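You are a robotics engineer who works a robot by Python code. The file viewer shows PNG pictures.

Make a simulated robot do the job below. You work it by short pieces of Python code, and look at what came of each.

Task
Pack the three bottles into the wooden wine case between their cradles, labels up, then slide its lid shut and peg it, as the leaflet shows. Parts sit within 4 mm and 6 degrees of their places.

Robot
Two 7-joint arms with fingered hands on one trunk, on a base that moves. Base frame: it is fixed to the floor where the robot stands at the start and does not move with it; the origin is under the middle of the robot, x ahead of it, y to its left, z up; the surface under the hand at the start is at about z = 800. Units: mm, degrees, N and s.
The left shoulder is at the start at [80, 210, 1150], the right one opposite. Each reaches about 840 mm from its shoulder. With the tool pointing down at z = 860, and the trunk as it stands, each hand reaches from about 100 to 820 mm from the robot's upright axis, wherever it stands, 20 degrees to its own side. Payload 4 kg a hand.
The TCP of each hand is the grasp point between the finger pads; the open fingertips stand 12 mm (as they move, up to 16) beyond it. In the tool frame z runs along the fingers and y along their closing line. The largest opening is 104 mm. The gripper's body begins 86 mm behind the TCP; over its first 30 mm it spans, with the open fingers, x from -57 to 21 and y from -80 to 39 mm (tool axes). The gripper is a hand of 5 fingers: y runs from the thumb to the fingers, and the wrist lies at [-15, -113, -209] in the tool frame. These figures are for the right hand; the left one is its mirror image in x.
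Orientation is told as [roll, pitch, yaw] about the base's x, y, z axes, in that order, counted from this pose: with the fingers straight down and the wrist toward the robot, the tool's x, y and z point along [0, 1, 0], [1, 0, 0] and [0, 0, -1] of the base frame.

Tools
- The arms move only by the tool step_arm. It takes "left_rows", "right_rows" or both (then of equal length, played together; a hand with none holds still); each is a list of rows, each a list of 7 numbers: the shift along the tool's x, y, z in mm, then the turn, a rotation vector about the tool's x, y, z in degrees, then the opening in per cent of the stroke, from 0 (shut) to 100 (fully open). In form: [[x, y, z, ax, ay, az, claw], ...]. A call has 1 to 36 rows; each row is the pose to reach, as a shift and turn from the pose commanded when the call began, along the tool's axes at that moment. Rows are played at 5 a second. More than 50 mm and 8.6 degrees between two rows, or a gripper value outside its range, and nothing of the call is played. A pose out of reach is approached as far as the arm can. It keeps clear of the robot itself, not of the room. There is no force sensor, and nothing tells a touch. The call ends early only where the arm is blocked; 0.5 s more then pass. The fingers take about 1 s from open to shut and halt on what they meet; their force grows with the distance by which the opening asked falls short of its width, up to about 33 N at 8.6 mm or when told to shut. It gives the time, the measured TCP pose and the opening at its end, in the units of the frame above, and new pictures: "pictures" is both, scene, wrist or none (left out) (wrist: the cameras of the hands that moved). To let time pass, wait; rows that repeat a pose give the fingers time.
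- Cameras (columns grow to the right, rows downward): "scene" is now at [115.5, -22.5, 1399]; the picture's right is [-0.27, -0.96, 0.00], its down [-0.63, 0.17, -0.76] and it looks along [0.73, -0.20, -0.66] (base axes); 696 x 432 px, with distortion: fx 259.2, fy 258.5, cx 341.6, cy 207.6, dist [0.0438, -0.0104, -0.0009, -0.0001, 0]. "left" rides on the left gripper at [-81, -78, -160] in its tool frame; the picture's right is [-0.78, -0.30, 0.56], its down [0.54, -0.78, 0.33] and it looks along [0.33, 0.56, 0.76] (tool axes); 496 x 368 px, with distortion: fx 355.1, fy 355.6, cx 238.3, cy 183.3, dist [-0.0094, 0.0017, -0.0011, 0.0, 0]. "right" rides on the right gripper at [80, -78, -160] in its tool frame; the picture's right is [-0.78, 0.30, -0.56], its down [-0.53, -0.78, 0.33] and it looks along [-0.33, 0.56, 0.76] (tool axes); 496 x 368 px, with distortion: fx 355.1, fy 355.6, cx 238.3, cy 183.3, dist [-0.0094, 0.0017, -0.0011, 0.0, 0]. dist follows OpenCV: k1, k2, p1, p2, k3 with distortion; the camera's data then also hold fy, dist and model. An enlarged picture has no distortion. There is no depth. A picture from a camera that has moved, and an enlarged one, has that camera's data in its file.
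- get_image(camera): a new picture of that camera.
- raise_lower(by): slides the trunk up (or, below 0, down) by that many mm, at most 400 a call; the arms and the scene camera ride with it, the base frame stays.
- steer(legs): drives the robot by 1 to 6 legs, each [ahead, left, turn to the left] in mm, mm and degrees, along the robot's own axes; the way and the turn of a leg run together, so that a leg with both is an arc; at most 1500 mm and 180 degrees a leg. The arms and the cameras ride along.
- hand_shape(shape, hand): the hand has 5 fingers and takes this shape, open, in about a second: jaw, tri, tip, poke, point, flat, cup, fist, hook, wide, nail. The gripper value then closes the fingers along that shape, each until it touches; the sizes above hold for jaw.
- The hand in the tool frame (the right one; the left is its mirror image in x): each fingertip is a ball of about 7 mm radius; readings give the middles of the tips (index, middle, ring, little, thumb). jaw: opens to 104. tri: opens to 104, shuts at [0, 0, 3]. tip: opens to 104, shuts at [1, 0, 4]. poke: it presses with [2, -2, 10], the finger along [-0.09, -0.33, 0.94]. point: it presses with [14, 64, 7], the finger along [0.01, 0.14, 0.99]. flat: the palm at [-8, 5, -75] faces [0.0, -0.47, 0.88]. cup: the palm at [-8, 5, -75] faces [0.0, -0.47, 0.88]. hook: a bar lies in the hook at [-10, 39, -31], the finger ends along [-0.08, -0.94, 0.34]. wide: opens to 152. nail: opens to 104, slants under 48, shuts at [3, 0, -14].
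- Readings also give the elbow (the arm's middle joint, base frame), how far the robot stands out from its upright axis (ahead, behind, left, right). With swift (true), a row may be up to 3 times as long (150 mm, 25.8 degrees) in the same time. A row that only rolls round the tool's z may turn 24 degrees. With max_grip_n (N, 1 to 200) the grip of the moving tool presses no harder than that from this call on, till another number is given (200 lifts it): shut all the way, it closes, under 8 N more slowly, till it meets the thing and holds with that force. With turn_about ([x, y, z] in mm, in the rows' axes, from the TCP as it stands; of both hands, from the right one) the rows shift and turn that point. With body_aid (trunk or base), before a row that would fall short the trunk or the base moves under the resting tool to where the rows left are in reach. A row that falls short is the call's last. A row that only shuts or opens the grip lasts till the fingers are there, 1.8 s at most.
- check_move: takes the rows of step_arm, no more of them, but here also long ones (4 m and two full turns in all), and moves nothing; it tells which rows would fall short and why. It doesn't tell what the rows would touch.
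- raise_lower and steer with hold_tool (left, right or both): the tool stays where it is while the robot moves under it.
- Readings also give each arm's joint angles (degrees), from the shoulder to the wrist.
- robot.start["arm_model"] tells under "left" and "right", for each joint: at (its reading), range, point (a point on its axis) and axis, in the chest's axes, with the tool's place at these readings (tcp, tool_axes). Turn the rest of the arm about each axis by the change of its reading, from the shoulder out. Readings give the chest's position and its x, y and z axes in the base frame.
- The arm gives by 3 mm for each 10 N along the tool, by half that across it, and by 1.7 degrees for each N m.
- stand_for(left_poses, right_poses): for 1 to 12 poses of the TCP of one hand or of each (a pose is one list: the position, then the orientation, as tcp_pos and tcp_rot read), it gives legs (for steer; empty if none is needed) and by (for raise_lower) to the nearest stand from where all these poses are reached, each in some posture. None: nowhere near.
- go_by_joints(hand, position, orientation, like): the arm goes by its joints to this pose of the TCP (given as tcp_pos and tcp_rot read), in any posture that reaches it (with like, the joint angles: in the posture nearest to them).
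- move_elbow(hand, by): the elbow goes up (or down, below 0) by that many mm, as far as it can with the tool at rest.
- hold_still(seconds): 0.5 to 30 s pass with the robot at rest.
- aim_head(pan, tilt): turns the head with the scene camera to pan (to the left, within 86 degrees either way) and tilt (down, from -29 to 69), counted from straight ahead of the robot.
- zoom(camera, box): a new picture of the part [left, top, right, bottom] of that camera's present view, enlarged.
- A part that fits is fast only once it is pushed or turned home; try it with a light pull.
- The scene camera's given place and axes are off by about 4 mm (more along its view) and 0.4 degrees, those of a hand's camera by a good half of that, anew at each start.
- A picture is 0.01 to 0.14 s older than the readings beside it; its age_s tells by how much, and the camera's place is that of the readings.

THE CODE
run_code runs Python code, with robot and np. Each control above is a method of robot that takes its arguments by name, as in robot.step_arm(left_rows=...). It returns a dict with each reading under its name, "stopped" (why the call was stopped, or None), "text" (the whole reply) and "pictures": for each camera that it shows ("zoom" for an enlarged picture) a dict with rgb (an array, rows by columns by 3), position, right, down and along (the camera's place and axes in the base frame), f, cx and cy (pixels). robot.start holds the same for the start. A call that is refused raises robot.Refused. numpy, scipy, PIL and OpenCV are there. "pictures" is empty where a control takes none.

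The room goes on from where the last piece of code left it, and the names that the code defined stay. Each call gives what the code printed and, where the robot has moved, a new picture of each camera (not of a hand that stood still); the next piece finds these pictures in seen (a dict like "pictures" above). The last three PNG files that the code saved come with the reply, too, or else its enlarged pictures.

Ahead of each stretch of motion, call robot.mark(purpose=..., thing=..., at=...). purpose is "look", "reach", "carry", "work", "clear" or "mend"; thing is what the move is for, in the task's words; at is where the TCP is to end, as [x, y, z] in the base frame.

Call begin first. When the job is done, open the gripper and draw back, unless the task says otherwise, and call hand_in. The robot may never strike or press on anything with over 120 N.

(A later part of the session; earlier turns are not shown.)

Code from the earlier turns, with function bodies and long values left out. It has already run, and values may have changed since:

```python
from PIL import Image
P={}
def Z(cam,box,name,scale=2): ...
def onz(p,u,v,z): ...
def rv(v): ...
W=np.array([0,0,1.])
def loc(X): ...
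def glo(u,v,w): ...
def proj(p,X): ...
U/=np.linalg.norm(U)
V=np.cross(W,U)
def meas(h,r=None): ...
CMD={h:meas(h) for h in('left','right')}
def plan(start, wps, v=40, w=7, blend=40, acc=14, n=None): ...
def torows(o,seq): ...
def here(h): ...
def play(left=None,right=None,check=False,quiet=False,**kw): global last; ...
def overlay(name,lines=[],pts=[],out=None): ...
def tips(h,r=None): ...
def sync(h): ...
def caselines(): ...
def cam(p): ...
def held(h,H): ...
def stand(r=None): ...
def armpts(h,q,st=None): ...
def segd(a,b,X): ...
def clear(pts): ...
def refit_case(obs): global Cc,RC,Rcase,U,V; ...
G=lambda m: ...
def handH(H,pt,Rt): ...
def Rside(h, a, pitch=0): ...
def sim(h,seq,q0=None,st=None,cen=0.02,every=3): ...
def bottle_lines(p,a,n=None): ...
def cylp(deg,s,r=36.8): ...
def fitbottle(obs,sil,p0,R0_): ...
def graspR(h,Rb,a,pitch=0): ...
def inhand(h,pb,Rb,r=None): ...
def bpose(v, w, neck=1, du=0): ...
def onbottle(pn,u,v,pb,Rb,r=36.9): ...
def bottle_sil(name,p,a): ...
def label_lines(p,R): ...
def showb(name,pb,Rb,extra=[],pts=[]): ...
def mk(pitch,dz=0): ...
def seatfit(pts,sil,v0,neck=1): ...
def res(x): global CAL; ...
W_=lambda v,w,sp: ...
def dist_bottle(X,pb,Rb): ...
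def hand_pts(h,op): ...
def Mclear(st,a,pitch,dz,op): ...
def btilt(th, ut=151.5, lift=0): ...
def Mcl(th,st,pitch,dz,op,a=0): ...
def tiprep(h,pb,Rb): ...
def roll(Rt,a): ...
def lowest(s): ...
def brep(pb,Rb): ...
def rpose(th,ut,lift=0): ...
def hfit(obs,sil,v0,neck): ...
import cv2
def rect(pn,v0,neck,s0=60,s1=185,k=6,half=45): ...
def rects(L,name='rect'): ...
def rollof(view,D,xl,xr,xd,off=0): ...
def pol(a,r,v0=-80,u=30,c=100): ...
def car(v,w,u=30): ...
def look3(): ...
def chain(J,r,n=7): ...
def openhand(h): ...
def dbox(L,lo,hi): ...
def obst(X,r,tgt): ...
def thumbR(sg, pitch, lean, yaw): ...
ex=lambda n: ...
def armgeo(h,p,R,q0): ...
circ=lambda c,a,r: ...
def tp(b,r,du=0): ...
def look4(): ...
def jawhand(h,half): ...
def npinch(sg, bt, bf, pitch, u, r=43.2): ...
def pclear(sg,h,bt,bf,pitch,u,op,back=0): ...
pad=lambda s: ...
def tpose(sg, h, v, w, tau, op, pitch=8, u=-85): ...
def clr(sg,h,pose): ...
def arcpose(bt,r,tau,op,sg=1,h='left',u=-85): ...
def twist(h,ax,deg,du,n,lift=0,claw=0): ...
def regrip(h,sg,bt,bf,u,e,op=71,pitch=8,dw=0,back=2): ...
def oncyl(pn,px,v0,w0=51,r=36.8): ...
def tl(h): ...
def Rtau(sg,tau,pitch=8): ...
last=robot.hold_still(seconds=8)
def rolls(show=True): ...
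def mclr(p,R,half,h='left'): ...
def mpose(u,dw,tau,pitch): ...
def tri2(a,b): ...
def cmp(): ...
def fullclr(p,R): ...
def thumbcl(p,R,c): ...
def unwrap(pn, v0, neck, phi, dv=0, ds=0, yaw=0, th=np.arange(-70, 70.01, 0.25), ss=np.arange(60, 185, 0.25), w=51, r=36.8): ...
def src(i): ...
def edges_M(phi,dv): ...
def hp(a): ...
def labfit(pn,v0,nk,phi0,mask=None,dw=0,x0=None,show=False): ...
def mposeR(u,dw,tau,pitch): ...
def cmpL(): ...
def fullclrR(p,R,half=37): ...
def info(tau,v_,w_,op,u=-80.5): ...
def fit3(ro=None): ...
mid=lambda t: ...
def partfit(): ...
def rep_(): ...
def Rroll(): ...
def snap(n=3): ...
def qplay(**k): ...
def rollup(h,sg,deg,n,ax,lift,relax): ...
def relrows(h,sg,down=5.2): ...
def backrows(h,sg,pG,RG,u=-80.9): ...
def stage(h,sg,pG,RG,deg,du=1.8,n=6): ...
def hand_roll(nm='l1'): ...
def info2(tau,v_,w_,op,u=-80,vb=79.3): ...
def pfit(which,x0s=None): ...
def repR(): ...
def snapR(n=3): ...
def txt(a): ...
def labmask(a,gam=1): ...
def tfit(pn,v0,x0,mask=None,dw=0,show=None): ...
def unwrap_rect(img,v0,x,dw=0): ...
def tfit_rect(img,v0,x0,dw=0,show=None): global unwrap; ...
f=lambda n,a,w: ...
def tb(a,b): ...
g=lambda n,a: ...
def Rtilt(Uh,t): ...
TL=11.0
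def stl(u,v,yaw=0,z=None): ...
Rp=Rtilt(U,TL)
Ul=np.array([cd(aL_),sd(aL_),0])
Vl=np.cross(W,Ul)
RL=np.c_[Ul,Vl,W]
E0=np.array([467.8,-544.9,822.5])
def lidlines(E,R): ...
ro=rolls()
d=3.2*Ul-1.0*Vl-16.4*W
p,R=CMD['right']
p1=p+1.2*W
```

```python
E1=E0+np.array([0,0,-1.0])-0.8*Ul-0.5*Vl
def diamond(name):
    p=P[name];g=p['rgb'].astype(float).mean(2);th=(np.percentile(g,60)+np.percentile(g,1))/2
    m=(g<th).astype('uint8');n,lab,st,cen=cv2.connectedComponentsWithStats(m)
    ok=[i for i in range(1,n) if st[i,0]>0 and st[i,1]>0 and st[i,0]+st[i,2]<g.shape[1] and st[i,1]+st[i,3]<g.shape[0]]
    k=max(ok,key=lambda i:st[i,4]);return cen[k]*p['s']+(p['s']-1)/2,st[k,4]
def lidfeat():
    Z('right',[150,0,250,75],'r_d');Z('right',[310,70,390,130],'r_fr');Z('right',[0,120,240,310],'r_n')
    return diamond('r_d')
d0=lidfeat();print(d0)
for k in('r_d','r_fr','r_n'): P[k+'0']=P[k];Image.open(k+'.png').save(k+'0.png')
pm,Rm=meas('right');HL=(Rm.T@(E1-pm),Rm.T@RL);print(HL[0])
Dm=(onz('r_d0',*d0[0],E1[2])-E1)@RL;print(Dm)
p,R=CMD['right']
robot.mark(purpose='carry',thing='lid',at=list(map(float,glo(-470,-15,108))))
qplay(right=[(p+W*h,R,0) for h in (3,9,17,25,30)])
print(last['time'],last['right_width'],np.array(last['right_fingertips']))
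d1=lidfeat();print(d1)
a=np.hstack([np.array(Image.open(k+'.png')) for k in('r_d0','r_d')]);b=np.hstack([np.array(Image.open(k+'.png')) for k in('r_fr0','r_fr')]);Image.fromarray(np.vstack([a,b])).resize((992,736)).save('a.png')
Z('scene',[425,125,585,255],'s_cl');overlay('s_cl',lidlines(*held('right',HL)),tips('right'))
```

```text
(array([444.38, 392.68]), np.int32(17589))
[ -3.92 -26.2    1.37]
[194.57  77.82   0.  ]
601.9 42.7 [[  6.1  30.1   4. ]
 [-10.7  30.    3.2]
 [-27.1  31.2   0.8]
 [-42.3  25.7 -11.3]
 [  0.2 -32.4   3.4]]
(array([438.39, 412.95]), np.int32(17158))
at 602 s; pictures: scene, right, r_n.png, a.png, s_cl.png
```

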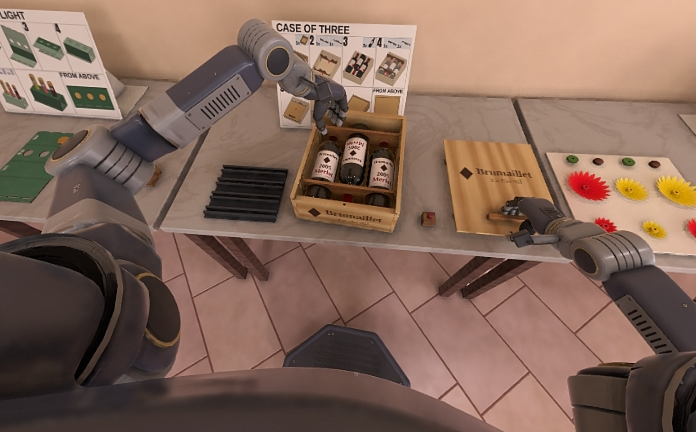

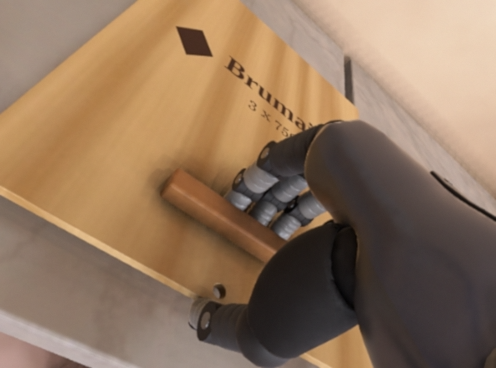

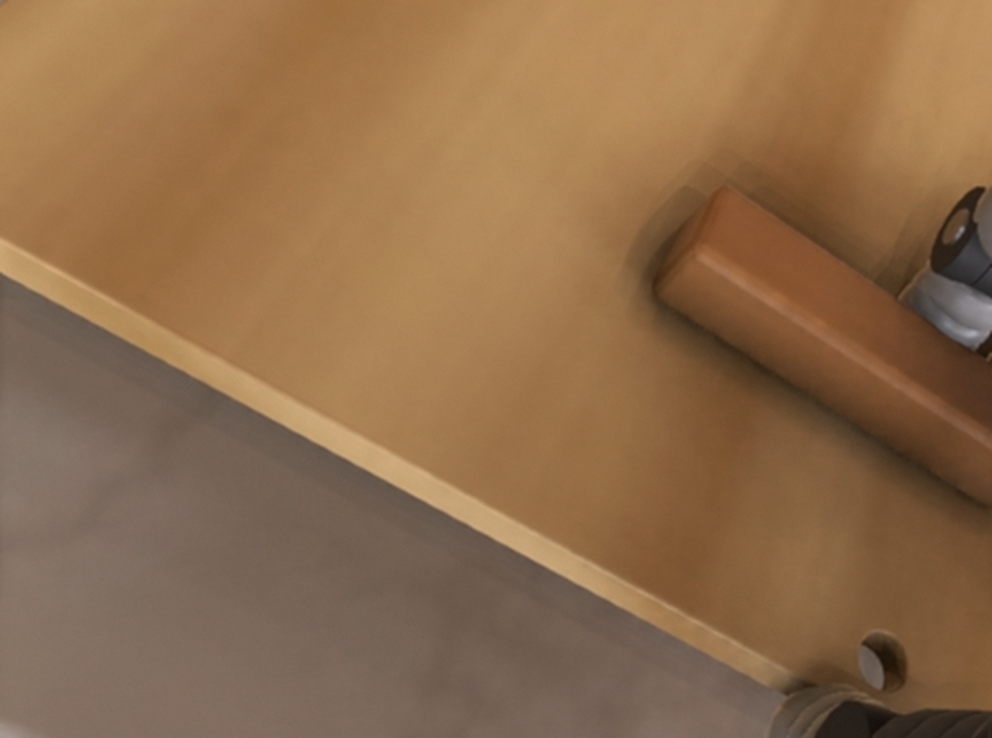

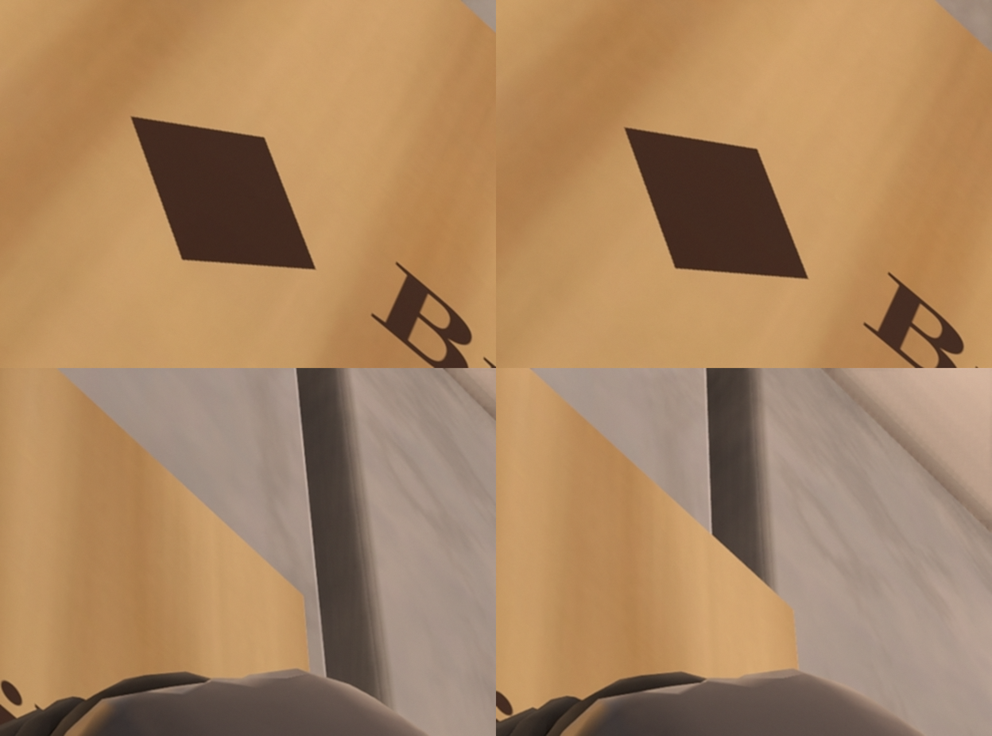

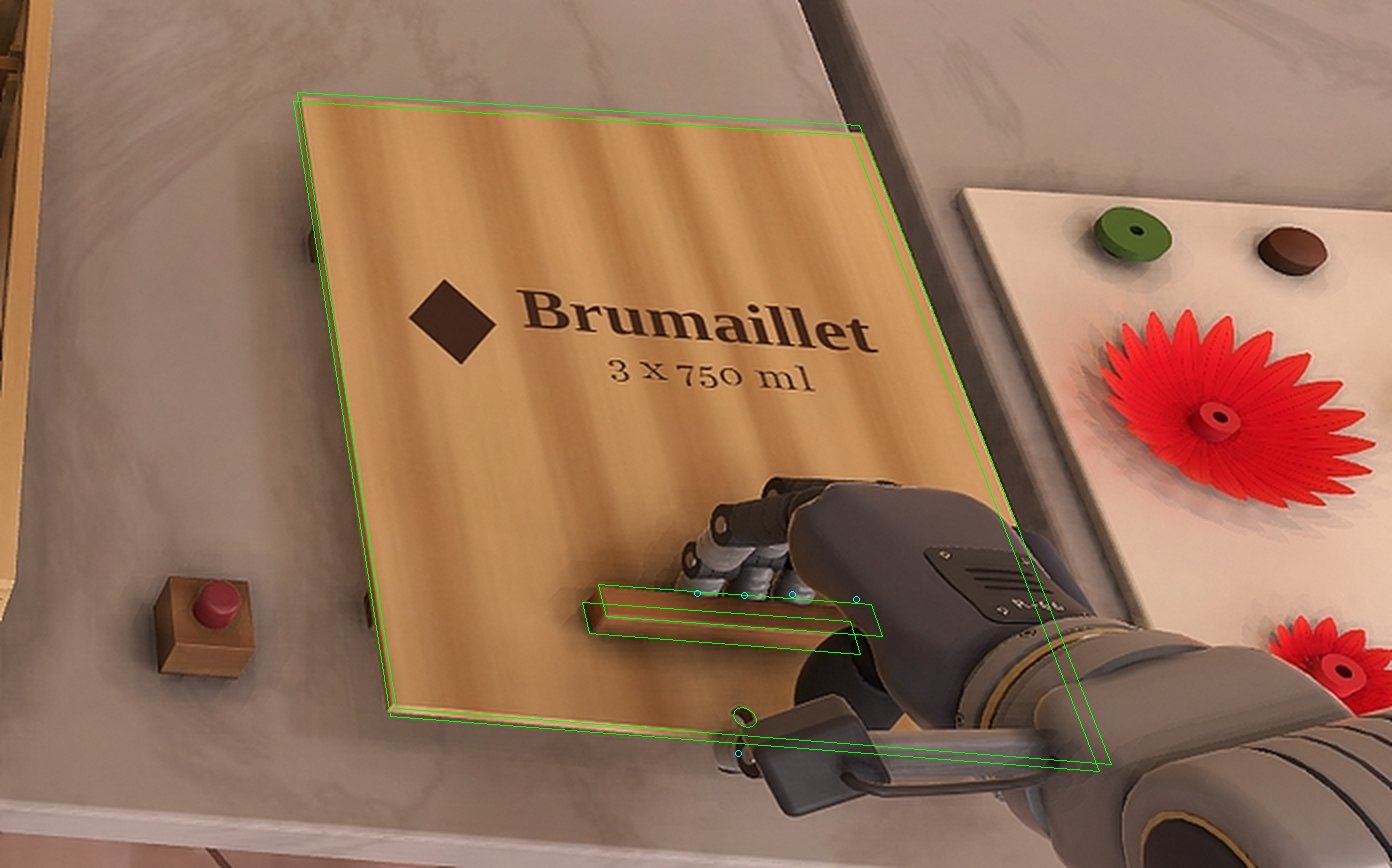

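```python
p,R=CMD['right']
YAW=3.0
Rin=rv(YAW*W)@rv(-0.6*V)@Rtilt(U,TL)
wps=[(p+85*W-15*U+10*V,rv(-0.6*V)@R,0),(glo(-250,-190,150),Rin,0)]
seq=plan(here('right'),wps,v=32,w=5,blend=45,acc=8)
for s_ in seq:
    E,Q=s_[0]+s_[1]@HL[0],s_[1]@HL[1];print(loc(E+Q@[324.6,127.8,-10]).round(),loc(E+Q@[0,127.8,-6]).round(),end=' | ')
r=play(right=seq,check=True)
```

```text
[ 165. -257.   46.] [-159. -284.   49.] | [ 162. -256.   61.] [-161. -282.   64.] | [ 158. -253.   85.] [-165. -280.   86.] | [ 150. -244.  113.] [-173. -270.  113.] | [ 136. -221.  128.] [-187. -246.  128.] | [ 122. -194.  130.] [-202. -218.  130.] | [ 107. -168.  131.] [-217. -190.  131.] | [  92. -141.  133.] [-232. -162.  133.] | [  77. -114.  134.] [-247. -134.  134.] | [ 63. -89. 135.] [-261. -107.  135.] | [ 53. -70. 136.] [-271.  -87.  136.] | [ 46. -57. 137.] [-278.  -74.  137.] | [ 43. -51. 137.] [-281.  -68.  137.] | 13 rows; right hand would fall short: row 12, 13 (row 12: the arm would meet the robot's body; short by 13.0 mm and 0.0 degrees; the last pose is in reach with the trunk moved by 50.0 mm; with body_aid the robot looks for a place from which the rows are in reach)
right fingertips at the last pose, as now bent (base frame): [[448.0, -307.0, 954.0], [445.0, -324.0, 954.0], [442.0, -340.0, 957.0], [432.0, -354.0, 969.0], [387.0, -303.0, 943.0]]
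at 602 s; pictures: scene
```

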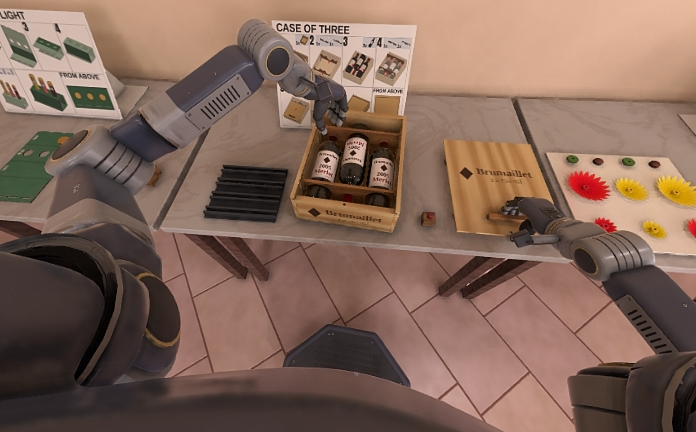

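```python
def tst(bu,bv,dz=0,w1=150):
    o=lambda u,v,w:glo(u-(bu+600),v-(bv+60),w-dz)
    wps=[(p+85*W-15*U+10*V,R,0),(o(-470,-15,w1),Rin,0),(o(-482,-10,110),Rin,0),(o(-300,0,108),Rp,0),(o(-143,0,108),Rp,0)]
    seq=plan(here('right'),wps,v=45,w=7,blend=5,acc=40)
    idx=np.unique(np.linspace(0,len(seq)-1,min(len(seq),36)).round().astype(int))
    r=robot.check_move(right_rows=torows(CMD['right'],[seq[i] for i in idx]));print(bu,bv,dz,len(idx),r['text'].split('\n')[0][:260])
for a in [(-850,120),(-870,120),(-890,120),(-850,170),(-870,170),(-830,200),(-850,220)]: tst(*a)
```

```text
-850 120 0 17 every row is in reach
-870 120 0 16 every row is in reach
-890 120 0 16 every row is in reach
-850 170 0 16 every row is in reach
-870 170 0 15 every row is in reach
-830 200 0 15 right hand would fall short: row 6 (row 6: the arm would meet the robot's body; short by 4.0 mm and 0.0 degrees; another posture of the arm reaches the last pose; with body_aid the robot looks for a place from which the rows are in reach)
-850 220 0 15 every row is in reach
at 602 s; pictures: scene
```

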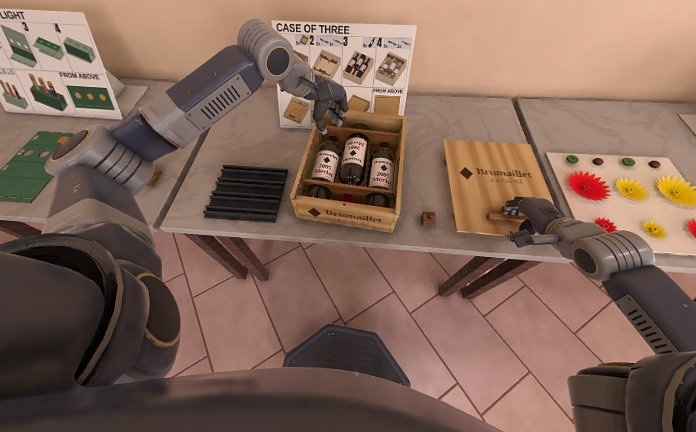

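```python
wps=[(p+85*W-8*U+10*V,rv(-0.6*V)@R,0),(glo(-205,-195,150),Rin,0)]
seq=plan(here('right'),wps,v=32,w=5,blend=45,acc=8)
qplay(right=seq)
print(last['time'],last['right_width'],np.array(last['right_fingertips']),lidfeat())
Z('scene',[300,110,560,260],'s_cl');overlay('s_cl',lidlines(*held('right',HL)),tips('right'))
print(last['text'])
```

```text
605.0 42.2 [[  6.1  30.1   4. ]
 [-10.7  30.    3.2]
 [-27.1  31.2   0.8]
 [-42.3  25.7 -11.3]
 [ -0.9 -31.    2.9]] (array([414.25, 405.28]), np.int32(17356))
time: 605.0
left_tcp_pos: [711.9, -119.5, 1002.1]
left_tcp_rot: [-0.1, -0.3, -47.6]
left_width: 29.3
left_shape: jaw
left_fingertips: [[-5.9, 21.5, 3.1], [11.2, 22.0, 4.4], [26.7, 22.7, 0.2], [42.2, 25.1, -12.2], [-0.1, -23.5, 3.0]]
left_joint angles: [38.8, 77.0, -73.1, 83.9, 70.7, -67.7, 6.5]
left_elbow: [486.8, 221.5, 1130.0]
right_tcp_pos: [458.8, -324.5, 951.1]
right_tcp_rot: [0.0, -11.4, -10.1]
right_width: 42.2
right_shape: jaw
right_fingertips: [[6.1, 30.1, 4.0], [-10.7, 30.0, 3.2], [-27.1, 31.2, 0.8], [-42.3, 25.7, -11.3], [-0.9, -31.0, 2.9]]
right_joint angles: [60.6, 49.5, -102.1, 138.4, 8.0, -92.1, 61.7]
right_elbow: [187.8, -558.7, 1009.4]
right joints allow a turn about the tool's z of: [30.0, -260.0]
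trunk travel left (down, up): [-579.0, 261.0]
robot x, y, heading: [108.5, -114.5, -12.9]
stands out: [655.0, 270.0, 483.0, 493.0]
chest position: [114.4, -111.6, 1203.3]
chest axes: [[0.9751, -0.2216, -0.0028], [0.2216, 0.9751, 0.0], [0.0027, -0.0006, 1.0]]
head pan, tilt: [10.0, 57.9]
at 605 s; pictures: scene, right, r_fr.png, r_n.png, s_cl.png
```

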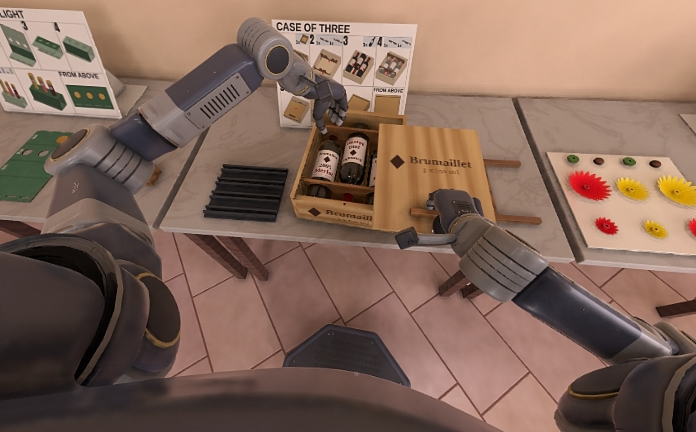

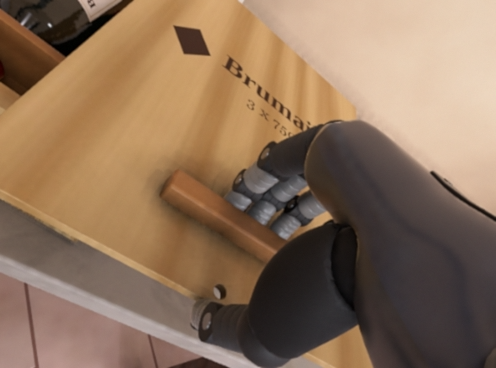

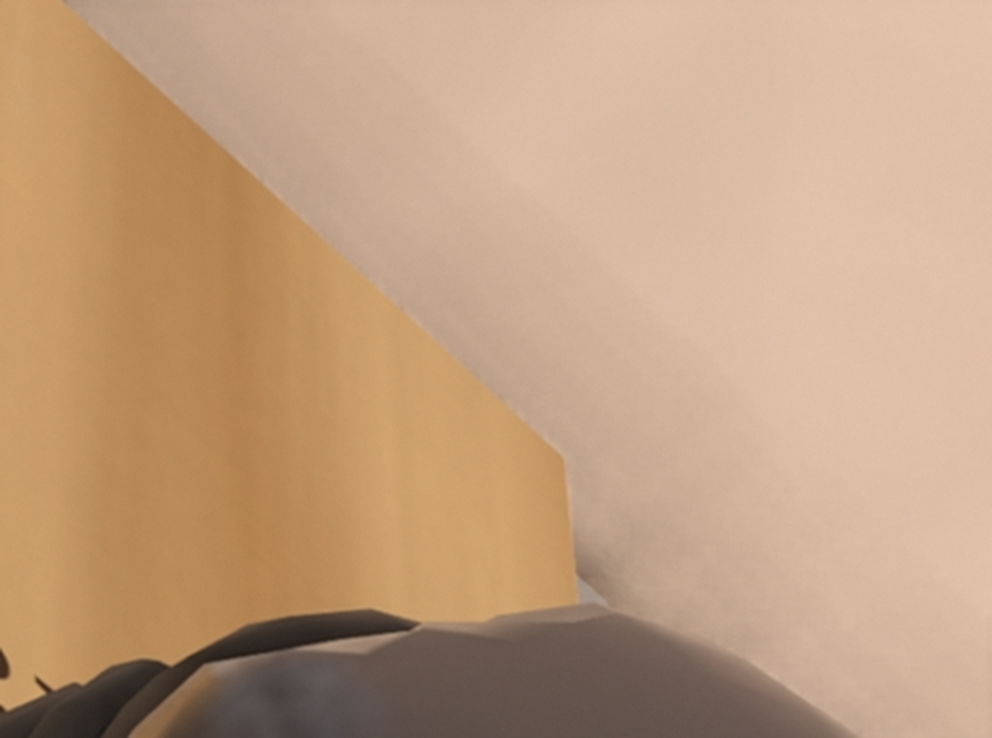

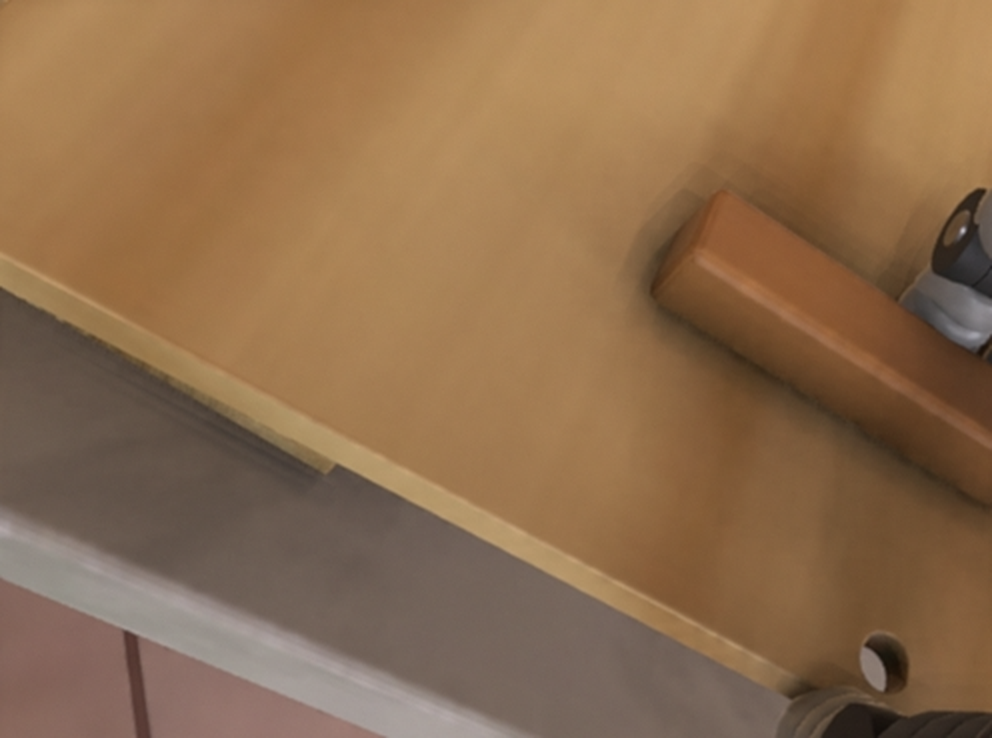

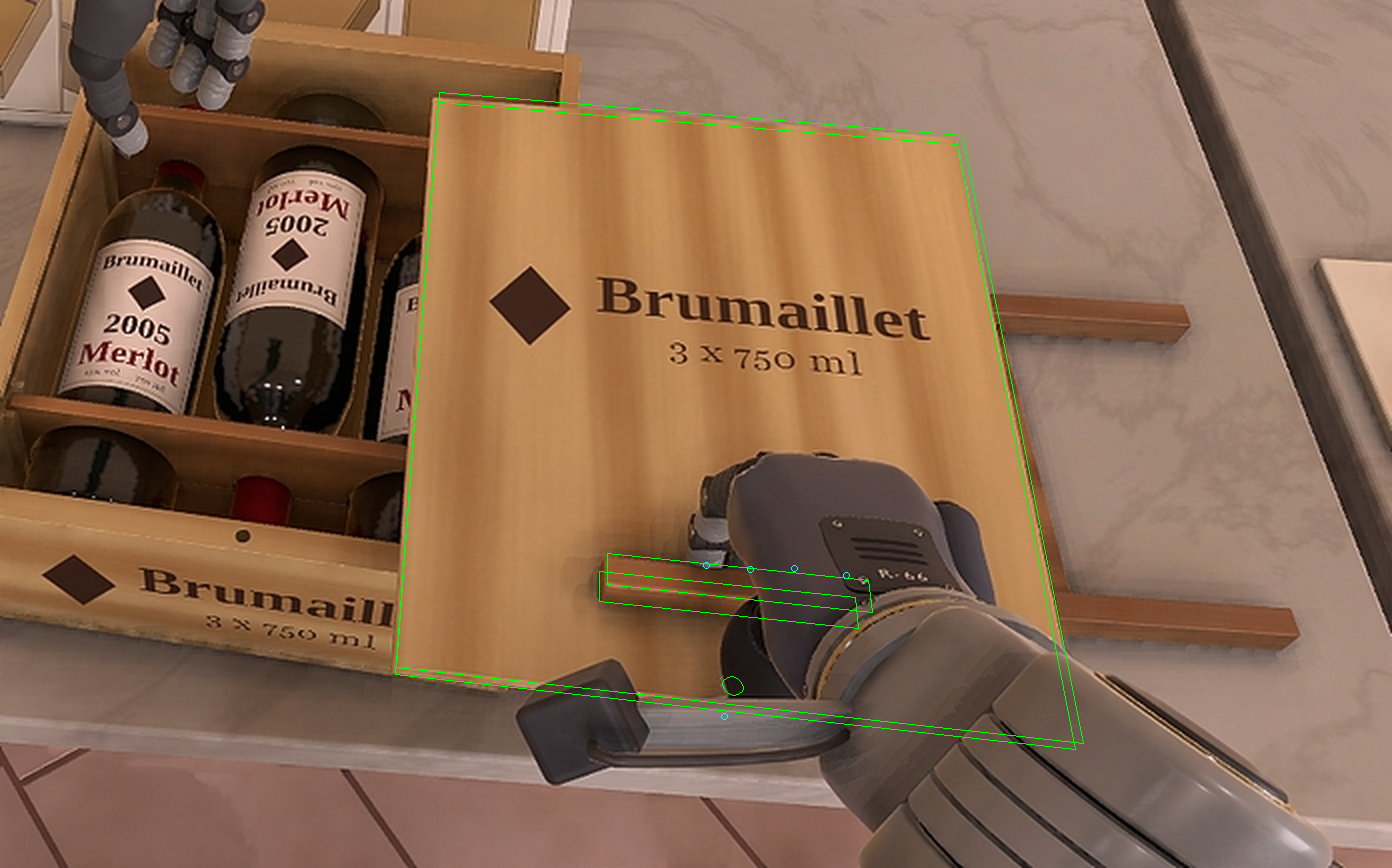

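```python
r=robot.steer(legs=[[-268,180,0]]);last=r;print(r['text'])
sync('left');sync('right')
print(loc(meas('right')[0]),loc(meas('left')[0]),lidfeat())
r=robot.get_image(camera='left');Image.fromarray(r['pictures']['left']['rgb']).resize((992,736)).save('a.png')
E,Q=held('right',HL)
px=proj_ if False else None
Z('scene',[360,80,520,260],'s_cl');overlay('s_cl',lidlines(E,Q)+caselines(),tips('right'))
```

```text
time: 607.7
left_tcp_pos: [485.0, 115.9, 1002.4]
left_tcp_rot: [-0.1, -0.3, -47.4]
left_width: 29.3
left_shape: jaw
left_fingertips: [[-5.9, 21.5, 3.1], [11.2, 22.0, 4.4], [26.7, 22.7, 0.2], [42.2, 25.1, -12.2], [-0.1, -23.5, 3.0]]
left_joint angles: [38.8, 77.0, -73.0, 83.8, 70.7, -67.7, 6.5]
left_elbow: [261.5, 454.4, 1130.3]
right_tcp_pos: [235.4, -90.4, 953.2]
right_tcp_rot: [0.1, -11.4, -9.7]
right_width: 42.2
right_shape: jaw
right_fingertips: [[6.1, 30.1, 4.0], [-10.7, 30.0, 3.2], [-27.1, 31.2, 0.8], [-42.3, 25.7, -11.3], [1.6, -32.6, 3.6]]
right_joint angles: [60.5, 49.5, -101.9, 138.4, 8.2, -92.1, 61.6]
right_elbow: [-35.6, -330.2, 1007.5]
trunk travel left (down, up): [-577.0, 263.0]
robot x, y, heading: [-116.9, 121.9, -12.7]
stands out: [655.0, 270.0, 483.0, 493.0]
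chest position: [-111.7, 121.1, 1201.6]
chest axes: [[0.9763, -0.2162, -0.0028], [0.2162, 0.9764, 0.0001], [0.0027, -0.0006, 1.0]]
head pan, tilt: [10.0, 58.0]
[-479.25  -17.97  152.7 ] [-282.02  238.86  201.9 ] (array([446.78, 422.03]), np.int32(16924))
at 608 s; pictures: scene, right, left, r_n.png, a.png, s_cl.png
```

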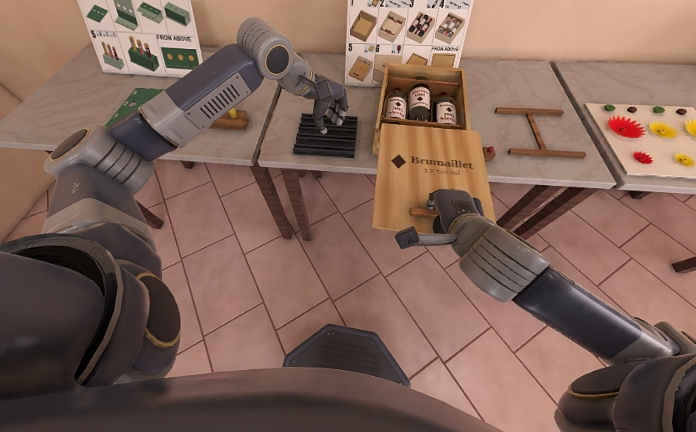

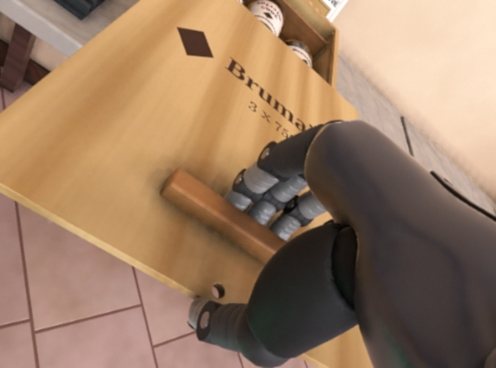

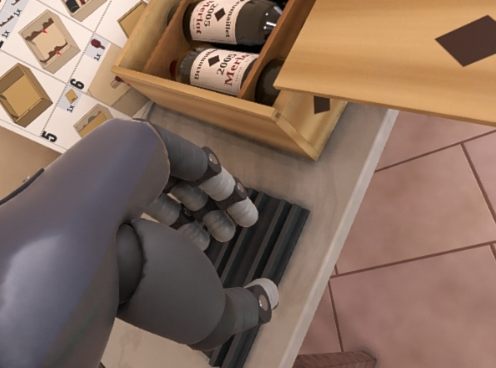

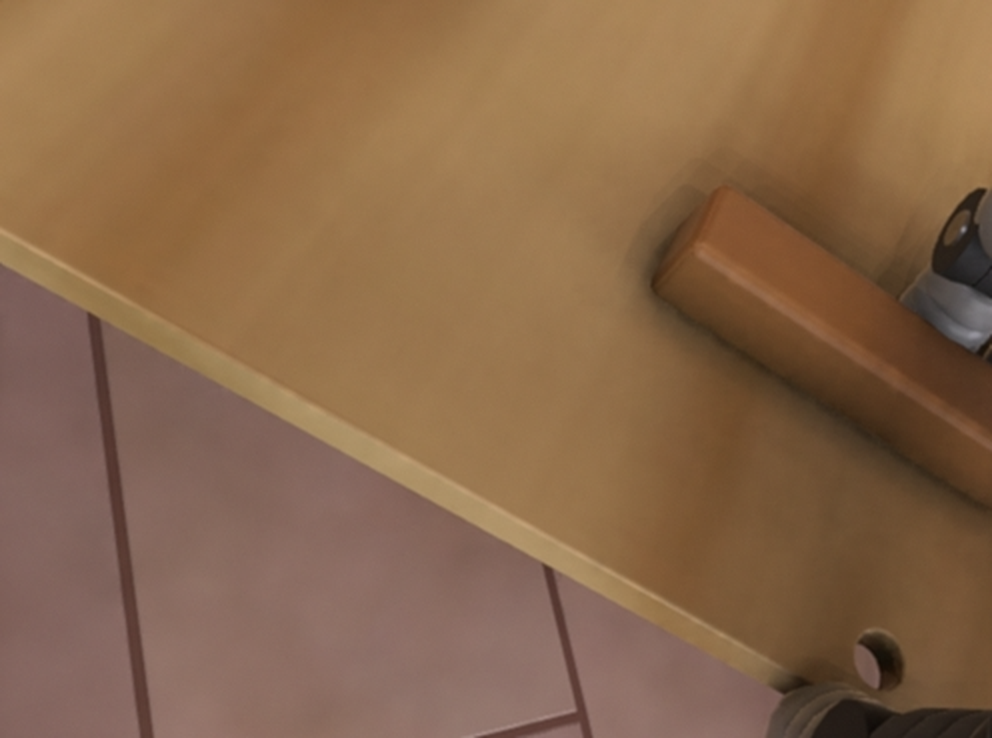

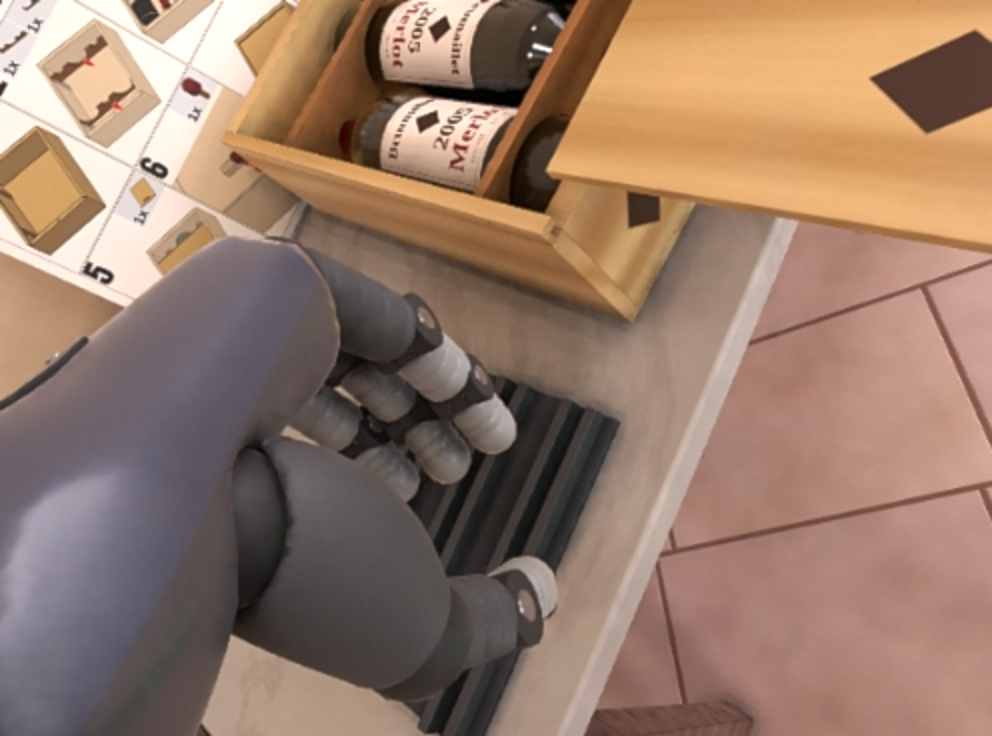

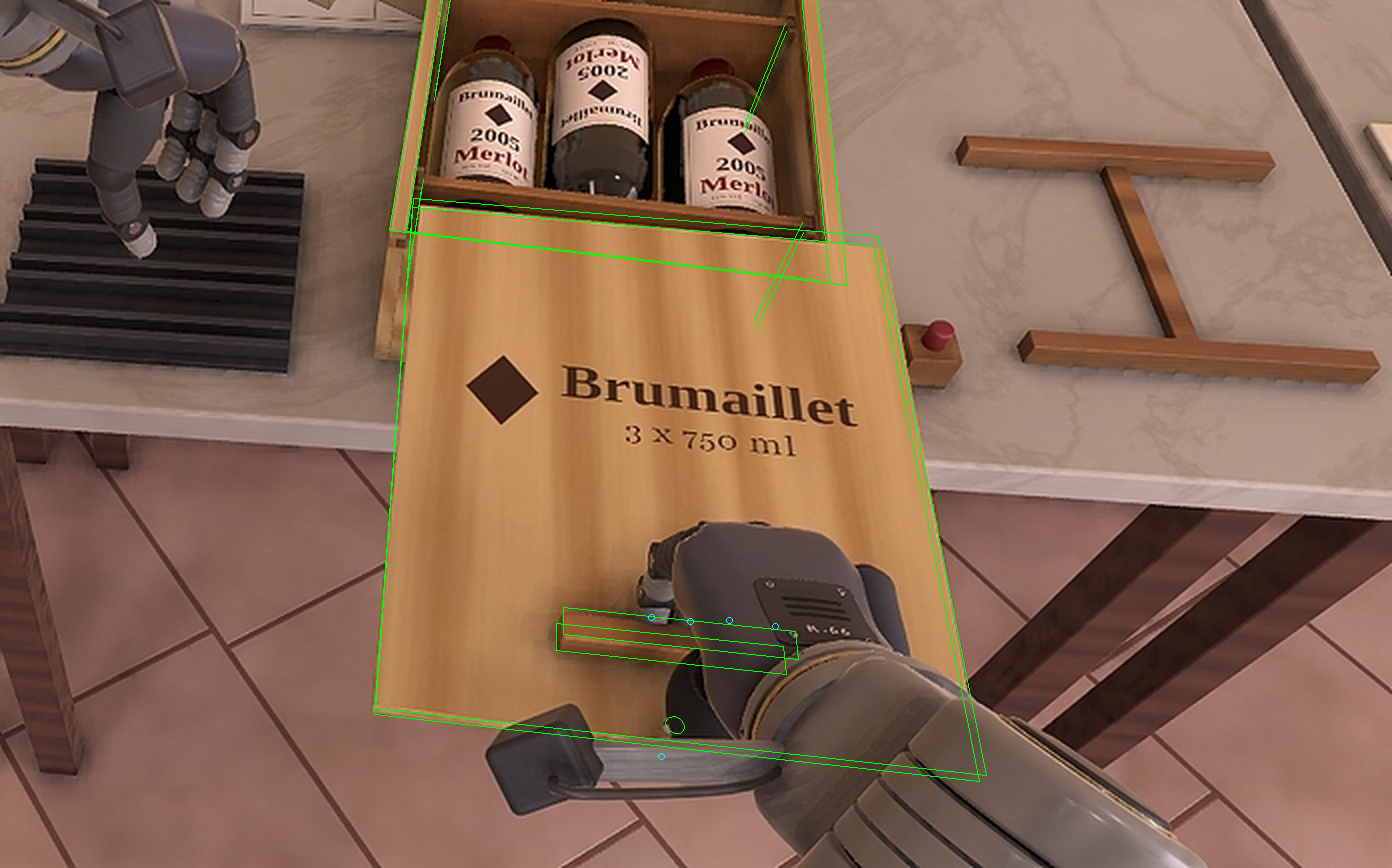

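```python
def casepts():
    return [glo(a*170.4,b*133,110.2) for a in(1,-1) for b in(1,-1)]+[glo(-170.4,133,0),glo(-170.4,128.7,97.4),glo(-170.4,128.7,104.4),glo(-170.4,122.8,110.2)]
Z('scene',[365,55,495,160],'s_c');Z('left',[100,0,360,180],'l_c');Z('right',[200,0,400,130],'r_c')
for n in('s_c','l_c','r_c'): overlay(n,[],casepts()+[E+Q@[324.6,s*127.8,0] for s in(1,-1)])
for n in('s_c','l_c','r_c'): print(n,np.round([proj(n,x) for x in casepts()]).tolist())
```

```text
s_c [[336.0, 58.0], [976.0, 118.0], [247.0, 600.0], [1038.0, 694.0], [218.0, 821.0], [255.0, 630.0], [257.0, 614.0], [276.0, 603.0]]
l_c [[38.0, 294.0], [349.0, -251.0], [646.0, 472.0], [1135.0, -428.0], [821.0, 643.0], [679.0, 482.0], [666.0, 468.0], [666.0, 437.0]]
r_c [[190.0, -305.0], [689.0, 208.0], [-151.0, -82.0], [662.0, 661.0], [-353.0, 275.0], [-163.0, -21.0], [-148.0, -46.0], [-114.0, -48.0]]
at 608 s; pictures: s_c.png, l_c.png, r_c.png
```

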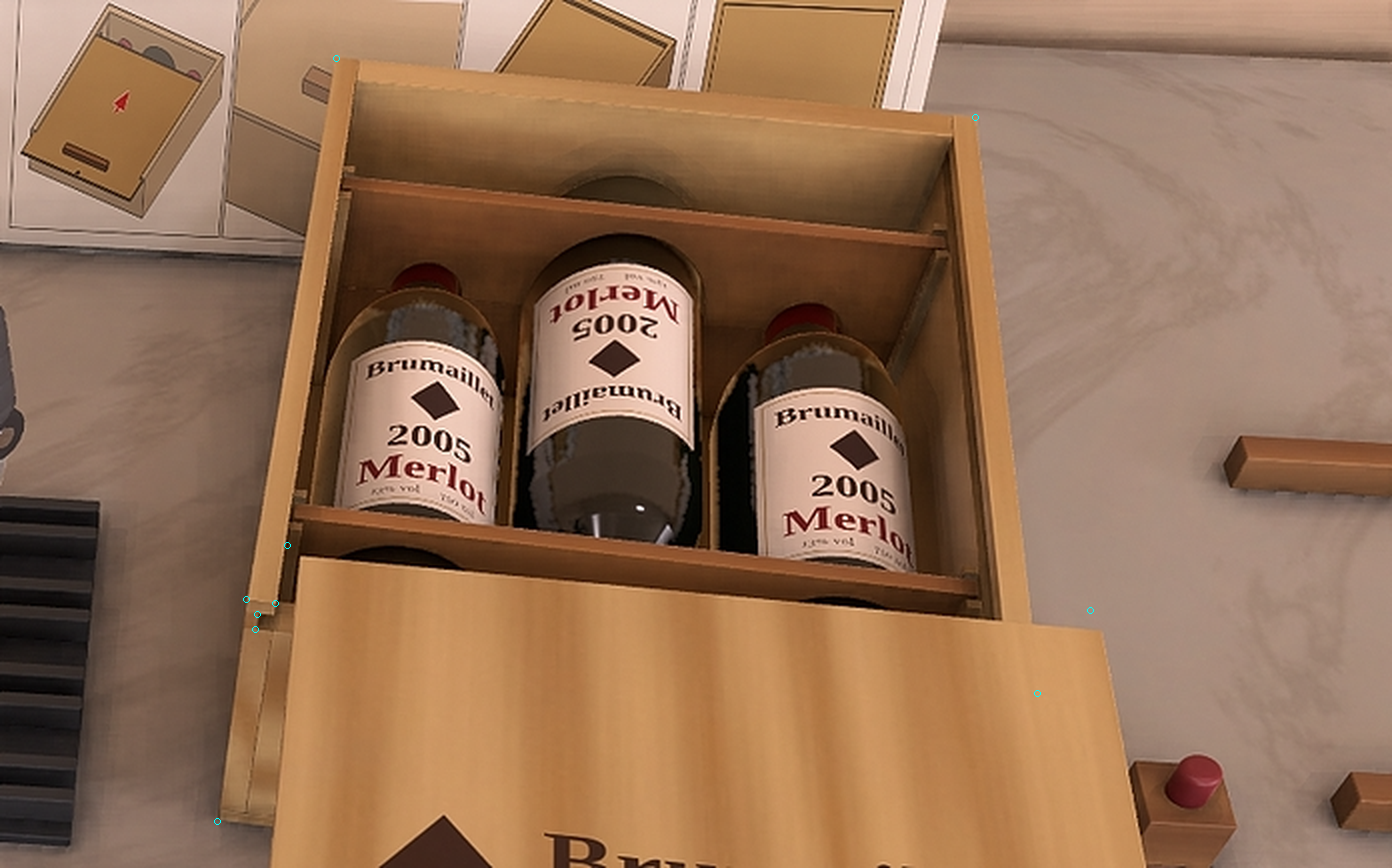

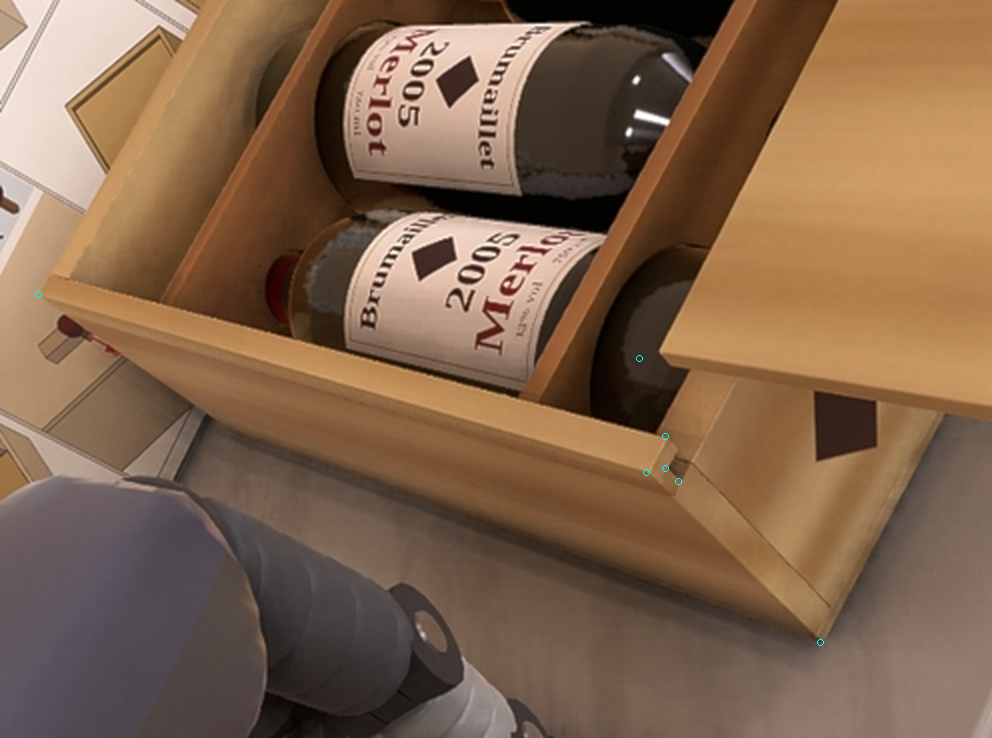

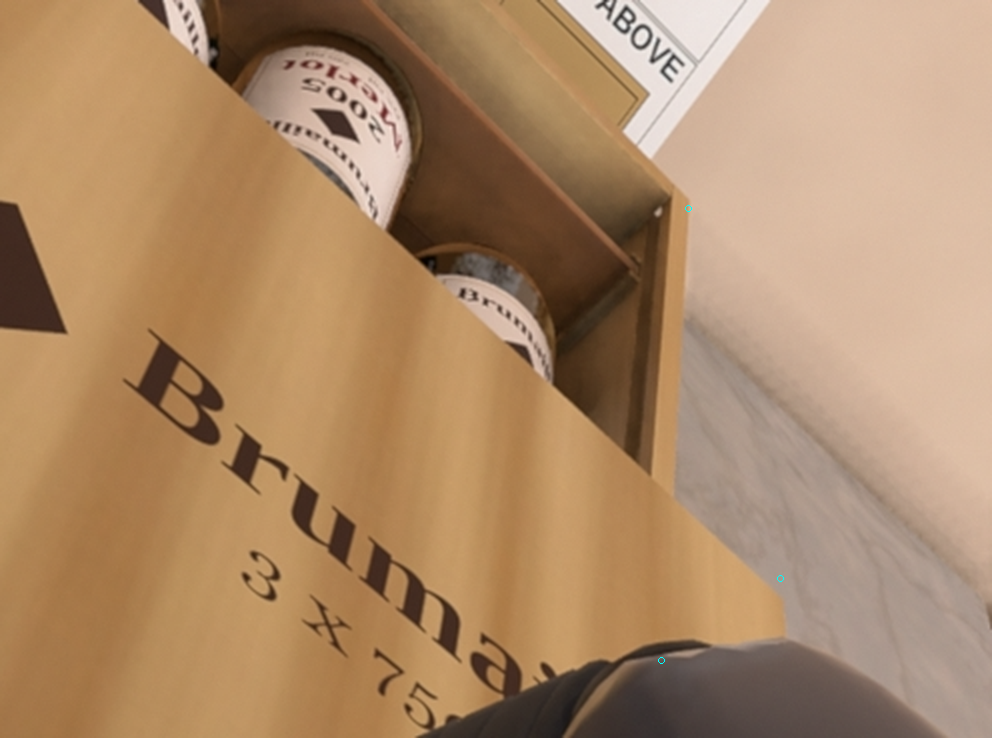

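```python
FRm=(onz('r_fr0',608,456,E1[2])-E1)@RL;print('FR model by right cam',FRm)
Z('scene',[372,116,396,140],'s_fl');Z('scene',[464,122,488,146],'s_fr');Z('left',[250,70,300,130],'l_fl')
im=[Image.open(n+'.png') for n in('s_fl','s_fr')]
Image.fromarray(np.hstack([np.array(im[0])[:,262:1130],np.array(im[1])[:,262:1130]])).save('a.png')
Image.open('l_fl.png').save('b.png');Image.open('r_fr.png').save('c.png')
```

```text
FR model by right cam [ 331.39 -133.44    0.  ]
at 608 s; pictures: a.png, b.png, c.png
```

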